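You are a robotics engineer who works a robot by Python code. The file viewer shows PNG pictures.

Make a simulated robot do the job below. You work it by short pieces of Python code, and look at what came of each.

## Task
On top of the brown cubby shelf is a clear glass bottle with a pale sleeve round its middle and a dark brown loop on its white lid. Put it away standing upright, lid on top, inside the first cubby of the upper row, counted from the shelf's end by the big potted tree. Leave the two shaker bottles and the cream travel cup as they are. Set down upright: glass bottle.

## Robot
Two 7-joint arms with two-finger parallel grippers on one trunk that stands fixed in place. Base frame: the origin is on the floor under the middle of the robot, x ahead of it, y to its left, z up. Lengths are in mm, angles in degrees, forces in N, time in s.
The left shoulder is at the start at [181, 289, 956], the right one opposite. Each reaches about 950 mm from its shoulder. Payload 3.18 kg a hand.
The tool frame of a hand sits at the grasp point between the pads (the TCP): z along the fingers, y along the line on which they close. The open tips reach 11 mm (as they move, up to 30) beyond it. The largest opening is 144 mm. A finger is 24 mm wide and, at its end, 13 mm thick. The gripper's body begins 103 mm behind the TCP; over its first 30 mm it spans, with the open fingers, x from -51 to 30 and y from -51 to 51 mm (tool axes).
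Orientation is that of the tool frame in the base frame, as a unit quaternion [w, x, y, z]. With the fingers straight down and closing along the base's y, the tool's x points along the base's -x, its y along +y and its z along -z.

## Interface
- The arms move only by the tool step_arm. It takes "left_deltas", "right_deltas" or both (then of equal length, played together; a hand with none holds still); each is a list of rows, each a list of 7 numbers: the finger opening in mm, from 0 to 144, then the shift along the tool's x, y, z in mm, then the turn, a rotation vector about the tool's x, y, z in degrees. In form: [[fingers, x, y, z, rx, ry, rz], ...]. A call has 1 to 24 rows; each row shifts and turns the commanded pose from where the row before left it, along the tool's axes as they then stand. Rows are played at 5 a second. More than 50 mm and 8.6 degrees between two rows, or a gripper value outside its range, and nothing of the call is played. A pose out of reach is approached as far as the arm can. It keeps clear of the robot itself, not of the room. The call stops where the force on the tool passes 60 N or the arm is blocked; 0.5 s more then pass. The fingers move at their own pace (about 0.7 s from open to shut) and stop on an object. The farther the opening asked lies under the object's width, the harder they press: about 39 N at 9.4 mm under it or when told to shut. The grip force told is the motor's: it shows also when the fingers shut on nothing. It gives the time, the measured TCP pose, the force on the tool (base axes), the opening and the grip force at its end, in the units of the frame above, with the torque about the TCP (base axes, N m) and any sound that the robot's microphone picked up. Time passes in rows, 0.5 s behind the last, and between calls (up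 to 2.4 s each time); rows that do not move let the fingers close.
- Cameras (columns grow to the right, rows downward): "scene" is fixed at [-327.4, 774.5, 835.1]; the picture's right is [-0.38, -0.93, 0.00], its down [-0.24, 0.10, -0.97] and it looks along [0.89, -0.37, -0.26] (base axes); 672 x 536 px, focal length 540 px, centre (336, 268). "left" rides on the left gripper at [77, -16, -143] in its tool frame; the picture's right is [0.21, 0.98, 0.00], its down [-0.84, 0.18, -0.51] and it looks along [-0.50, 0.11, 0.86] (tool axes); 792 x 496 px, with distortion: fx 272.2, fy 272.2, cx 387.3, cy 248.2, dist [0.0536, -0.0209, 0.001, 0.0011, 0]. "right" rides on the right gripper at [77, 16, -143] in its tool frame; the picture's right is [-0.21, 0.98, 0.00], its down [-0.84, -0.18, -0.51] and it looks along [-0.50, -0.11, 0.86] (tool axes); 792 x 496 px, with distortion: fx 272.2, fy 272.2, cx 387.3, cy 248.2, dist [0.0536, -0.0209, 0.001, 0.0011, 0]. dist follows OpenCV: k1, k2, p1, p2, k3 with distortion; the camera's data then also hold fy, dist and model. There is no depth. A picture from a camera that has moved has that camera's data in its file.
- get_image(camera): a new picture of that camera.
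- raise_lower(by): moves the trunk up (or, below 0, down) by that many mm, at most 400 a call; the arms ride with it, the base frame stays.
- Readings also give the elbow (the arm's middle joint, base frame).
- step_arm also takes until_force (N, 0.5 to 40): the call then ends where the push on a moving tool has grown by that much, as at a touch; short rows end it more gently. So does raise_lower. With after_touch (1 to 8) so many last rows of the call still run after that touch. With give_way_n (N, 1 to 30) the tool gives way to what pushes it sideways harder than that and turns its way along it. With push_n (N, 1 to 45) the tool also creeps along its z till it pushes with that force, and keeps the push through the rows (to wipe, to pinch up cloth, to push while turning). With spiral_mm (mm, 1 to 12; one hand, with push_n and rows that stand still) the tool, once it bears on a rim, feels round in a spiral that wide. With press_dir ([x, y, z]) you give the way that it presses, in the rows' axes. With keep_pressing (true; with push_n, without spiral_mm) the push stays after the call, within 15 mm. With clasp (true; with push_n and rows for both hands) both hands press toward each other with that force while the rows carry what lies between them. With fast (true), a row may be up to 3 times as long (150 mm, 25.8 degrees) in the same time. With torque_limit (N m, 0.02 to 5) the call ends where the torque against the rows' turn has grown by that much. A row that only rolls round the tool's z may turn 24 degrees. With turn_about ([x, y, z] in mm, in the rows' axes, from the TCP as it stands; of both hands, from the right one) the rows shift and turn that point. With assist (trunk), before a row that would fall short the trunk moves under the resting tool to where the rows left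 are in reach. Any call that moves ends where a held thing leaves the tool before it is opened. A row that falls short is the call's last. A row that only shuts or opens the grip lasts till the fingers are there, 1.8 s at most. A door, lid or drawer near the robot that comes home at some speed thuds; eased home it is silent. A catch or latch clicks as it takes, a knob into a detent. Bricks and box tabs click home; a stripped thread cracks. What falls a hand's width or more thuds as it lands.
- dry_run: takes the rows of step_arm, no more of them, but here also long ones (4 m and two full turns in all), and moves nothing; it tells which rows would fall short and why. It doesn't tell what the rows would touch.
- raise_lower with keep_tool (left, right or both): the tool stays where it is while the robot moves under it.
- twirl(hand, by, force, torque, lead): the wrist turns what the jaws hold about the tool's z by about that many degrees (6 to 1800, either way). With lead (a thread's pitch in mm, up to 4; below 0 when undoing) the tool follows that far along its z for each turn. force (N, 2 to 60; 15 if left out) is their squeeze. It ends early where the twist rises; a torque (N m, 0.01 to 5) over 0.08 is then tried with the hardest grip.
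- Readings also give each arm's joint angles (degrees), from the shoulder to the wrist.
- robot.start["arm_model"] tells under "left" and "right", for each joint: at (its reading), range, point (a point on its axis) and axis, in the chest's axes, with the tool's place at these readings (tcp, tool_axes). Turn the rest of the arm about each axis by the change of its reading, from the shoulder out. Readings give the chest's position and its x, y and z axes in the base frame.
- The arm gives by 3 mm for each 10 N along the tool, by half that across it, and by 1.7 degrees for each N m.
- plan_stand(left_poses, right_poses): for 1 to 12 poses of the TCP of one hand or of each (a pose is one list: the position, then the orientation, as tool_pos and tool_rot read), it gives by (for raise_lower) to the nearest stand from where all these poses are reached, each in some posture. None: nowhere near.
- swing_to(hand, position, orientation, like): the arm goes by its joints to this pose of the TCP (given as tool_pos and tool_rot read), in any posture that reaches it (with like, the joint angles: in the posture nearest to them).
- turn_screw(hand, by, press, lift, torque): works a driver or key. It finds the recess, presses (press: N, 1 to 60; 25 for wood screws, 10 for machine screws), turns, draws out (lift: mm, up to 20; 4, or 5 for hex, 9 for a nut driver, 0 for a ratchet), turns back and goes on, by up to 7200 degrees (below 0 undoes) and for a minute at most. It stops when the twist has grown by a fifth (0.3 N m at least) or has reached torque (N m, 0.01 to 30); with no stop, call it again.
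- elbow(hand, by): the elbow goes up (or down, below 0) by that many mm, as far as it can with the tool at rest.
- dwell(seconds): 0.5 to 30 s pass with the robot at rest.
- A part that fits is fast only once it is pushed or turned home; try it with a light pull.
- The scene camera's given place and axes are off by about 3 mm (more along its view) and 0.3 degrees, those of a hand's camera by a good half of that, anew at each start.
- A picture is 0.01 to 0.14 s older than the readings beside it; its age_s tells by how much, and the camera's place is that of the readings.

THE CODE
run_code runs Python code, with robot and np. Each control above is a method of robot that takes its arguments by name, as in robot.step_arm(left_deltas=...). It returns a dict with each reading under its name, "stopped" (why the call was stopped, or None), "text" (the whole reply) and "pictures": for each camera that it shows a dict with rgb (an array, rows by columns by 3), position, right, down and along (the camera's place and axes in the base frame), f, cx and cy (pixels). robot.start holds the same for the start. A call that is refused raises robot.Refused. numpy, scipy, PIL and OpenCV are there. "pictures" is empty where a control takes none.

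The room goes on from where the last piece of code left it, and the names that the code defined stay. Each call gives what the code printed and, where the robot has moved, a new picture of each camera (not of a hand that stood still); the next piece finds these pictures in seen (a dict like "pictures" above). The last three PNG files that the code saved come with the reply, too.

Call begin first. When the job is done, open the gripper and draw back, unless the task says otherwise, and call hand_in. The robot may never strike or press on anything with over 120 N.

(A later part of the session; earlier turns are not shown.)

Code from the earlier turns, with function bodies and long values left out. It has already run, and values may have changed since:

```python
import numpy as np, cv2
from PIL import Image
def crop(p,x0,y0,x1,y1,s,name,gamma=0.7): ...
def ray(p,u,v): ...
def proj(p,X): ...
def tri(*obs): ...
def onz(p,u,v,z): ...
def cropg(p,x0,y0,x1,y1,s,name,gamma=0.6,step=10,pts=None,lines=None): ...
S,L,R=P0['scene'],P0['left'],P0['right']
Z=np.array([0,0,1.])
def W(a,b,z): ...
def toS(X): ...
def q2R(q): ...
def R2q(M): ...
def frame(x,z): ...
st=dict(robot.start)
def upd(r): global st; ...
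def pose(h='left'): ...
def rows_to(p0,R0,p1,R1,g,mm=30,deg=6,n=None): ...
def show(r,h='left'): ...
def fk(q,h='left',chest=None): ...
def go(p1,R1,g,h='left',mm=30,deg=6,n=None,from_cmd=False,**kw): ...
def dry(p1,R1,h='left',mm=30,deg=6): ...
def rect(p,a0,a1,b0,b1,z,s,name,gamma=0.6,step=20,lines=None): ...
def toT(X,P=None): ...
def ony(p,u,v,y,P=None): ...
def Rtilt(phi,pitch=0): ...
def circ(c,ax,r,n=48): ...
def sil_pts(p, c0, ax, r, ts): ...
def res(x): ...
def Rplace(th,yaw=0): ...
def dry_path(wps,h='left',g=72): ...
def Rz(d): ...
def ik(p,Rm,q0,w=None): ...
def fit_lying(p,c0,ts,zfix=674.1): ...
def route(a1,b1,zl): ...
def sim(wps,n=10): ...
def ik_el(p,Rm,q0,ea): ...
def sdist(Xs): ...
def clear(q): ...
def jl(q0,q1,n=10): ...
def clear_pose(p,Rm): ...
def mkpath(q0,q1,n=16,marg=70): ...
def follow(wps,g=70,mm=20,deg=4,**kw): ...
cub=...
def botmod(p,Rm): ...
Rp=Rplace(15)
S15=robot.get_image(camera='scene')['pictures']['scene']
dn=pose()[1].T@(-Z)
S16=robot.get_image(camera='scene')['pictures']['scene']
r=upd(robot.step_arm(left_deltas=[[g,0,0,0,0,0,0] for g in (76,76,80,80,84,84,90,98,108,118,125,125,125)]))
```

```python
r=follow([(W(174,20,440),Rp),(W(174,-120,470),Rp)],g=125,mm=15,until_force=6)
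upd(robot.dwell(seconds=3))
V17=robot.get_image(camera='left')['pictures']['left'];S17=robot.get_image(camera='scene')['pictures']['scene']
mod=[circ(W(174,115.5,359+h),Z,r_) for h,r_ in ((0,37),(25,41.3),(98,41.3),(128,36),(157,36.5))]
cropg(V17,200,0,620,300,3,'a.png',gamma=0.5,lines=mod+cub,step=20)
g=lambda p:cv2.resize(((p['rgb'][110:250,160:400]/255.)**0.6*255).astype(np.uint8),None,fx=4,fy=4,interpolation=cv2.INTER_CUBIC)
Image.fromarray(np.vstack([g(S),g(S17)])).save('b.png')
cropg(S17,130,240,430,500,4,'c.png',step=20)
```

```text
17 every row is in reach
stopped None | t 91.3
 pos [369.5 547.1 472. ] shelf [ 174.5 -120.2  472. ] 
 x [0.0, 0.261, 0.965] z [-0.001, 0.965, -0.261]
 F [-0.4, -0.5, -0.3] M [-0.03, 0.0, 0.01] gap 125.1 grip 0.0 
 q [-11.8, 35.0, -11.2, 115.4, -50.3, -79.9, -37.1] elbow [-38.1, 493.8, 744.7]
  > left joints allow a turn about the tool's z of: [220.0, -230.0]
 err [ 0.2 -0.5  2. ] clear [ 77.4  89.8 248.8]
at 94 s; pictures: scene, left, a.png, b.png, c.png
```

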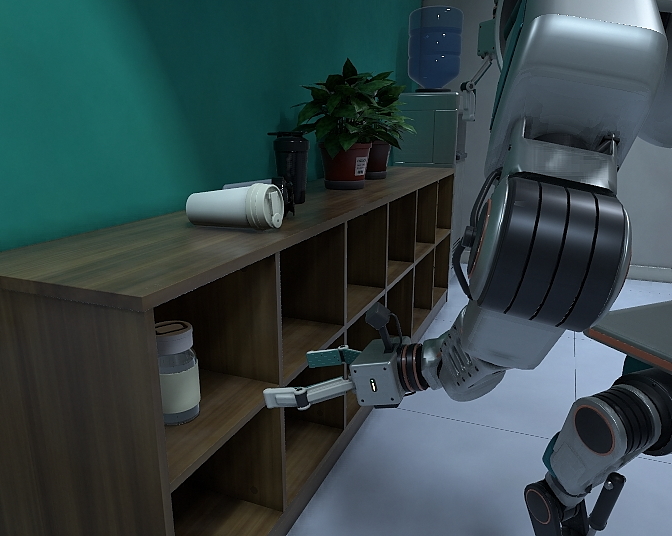

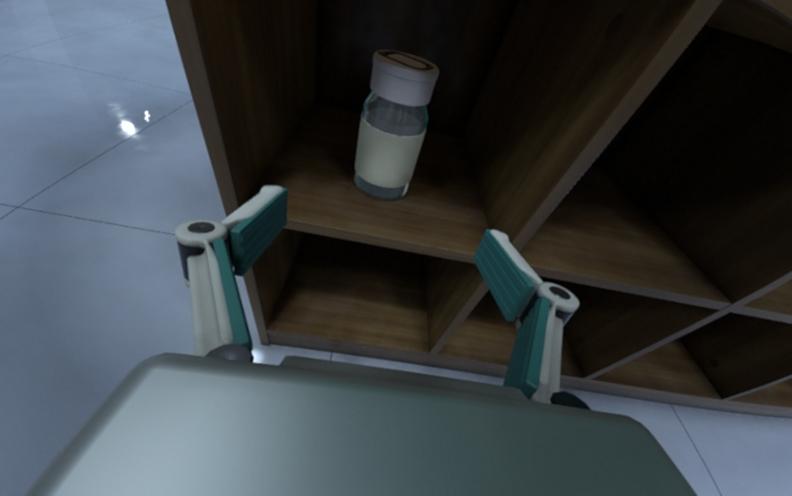

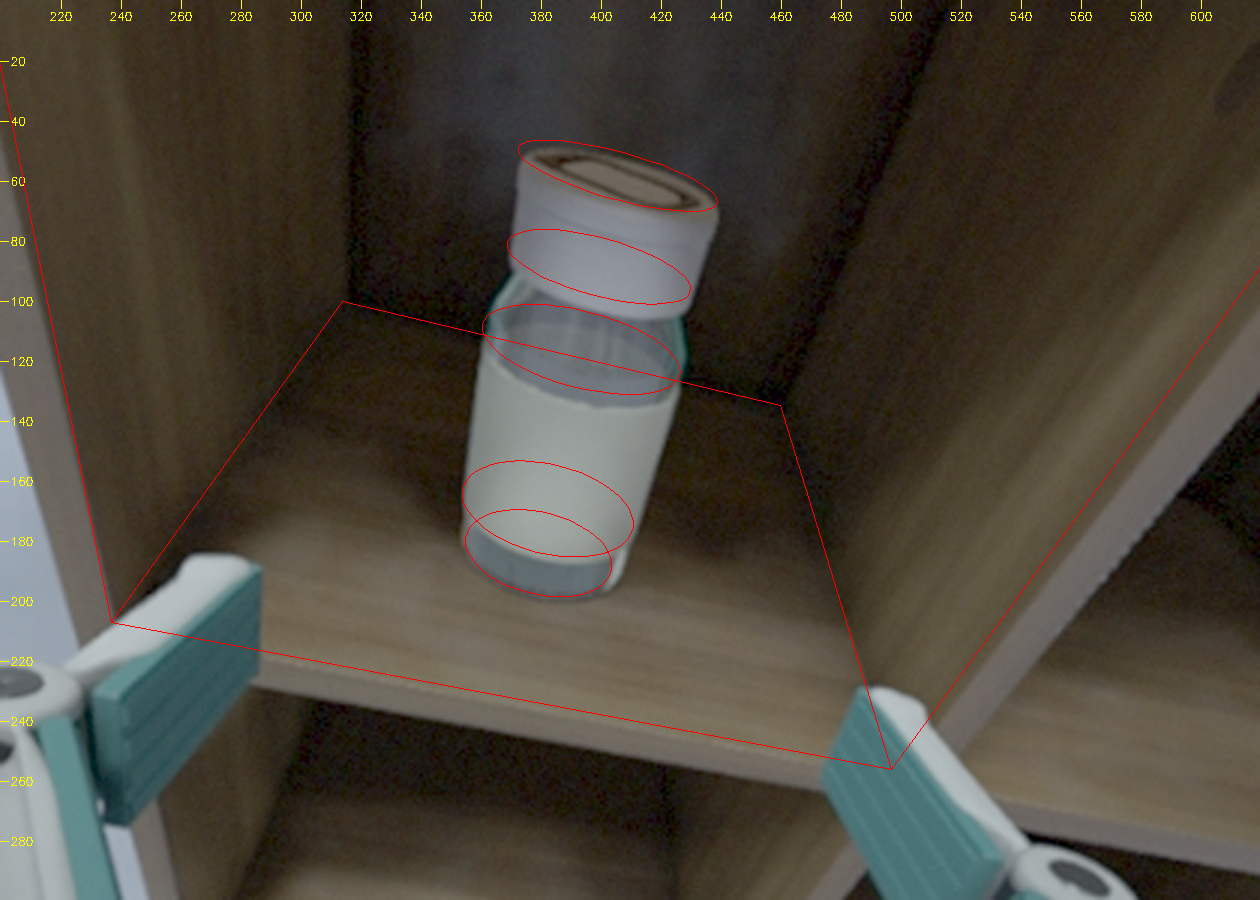

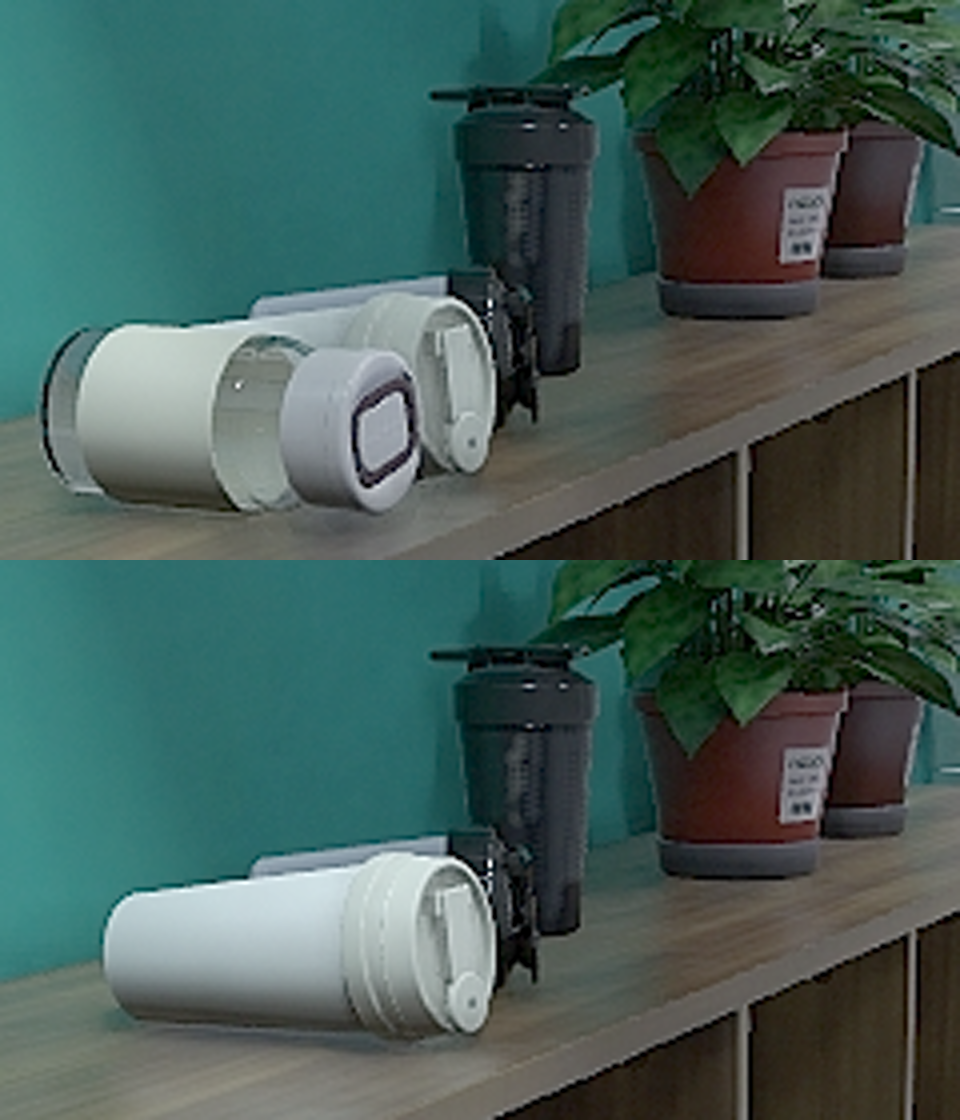

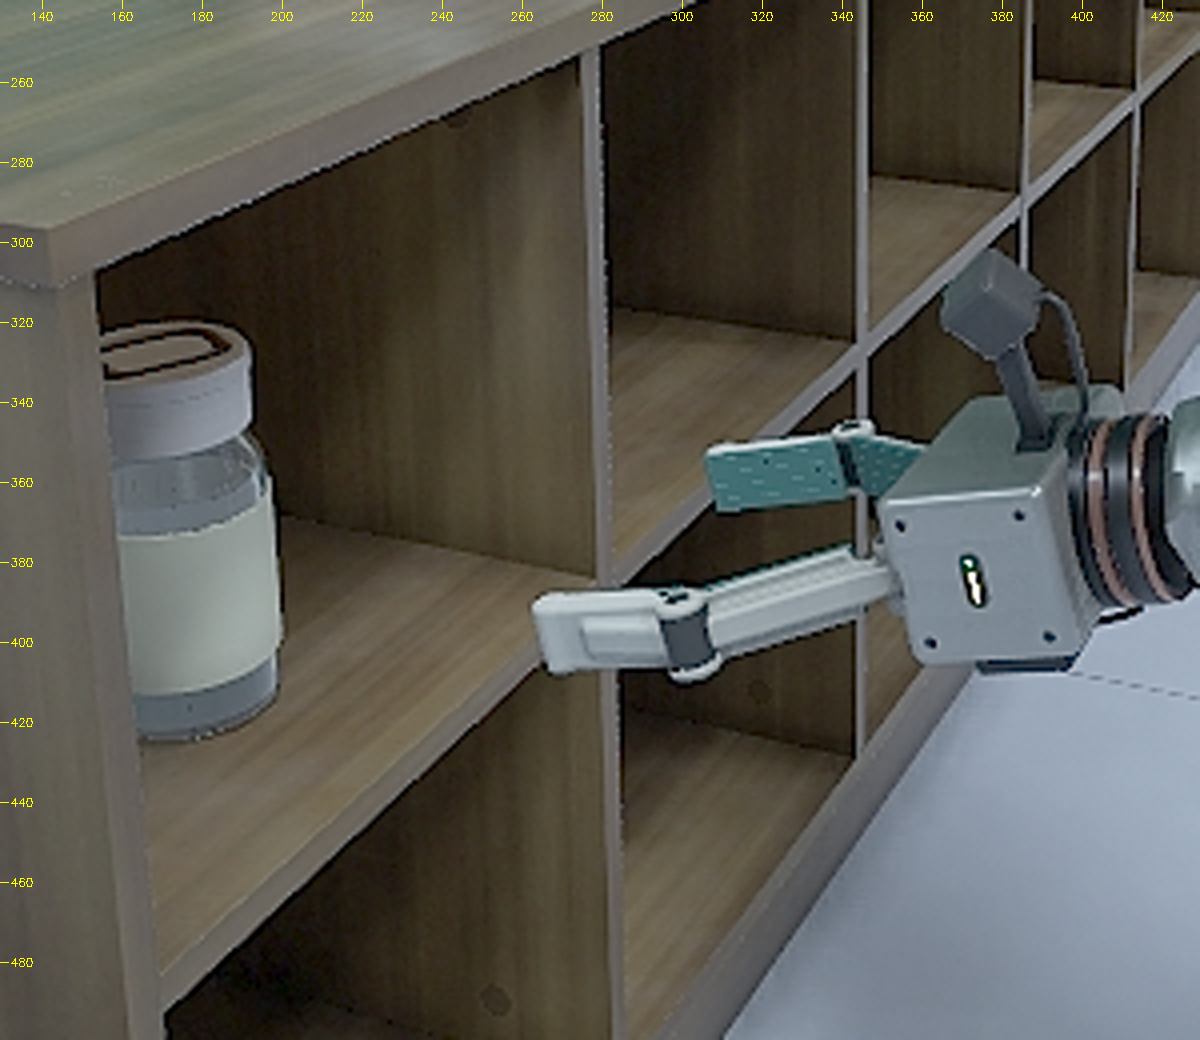

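Request:
hand_in()

```text
Handed in.
```

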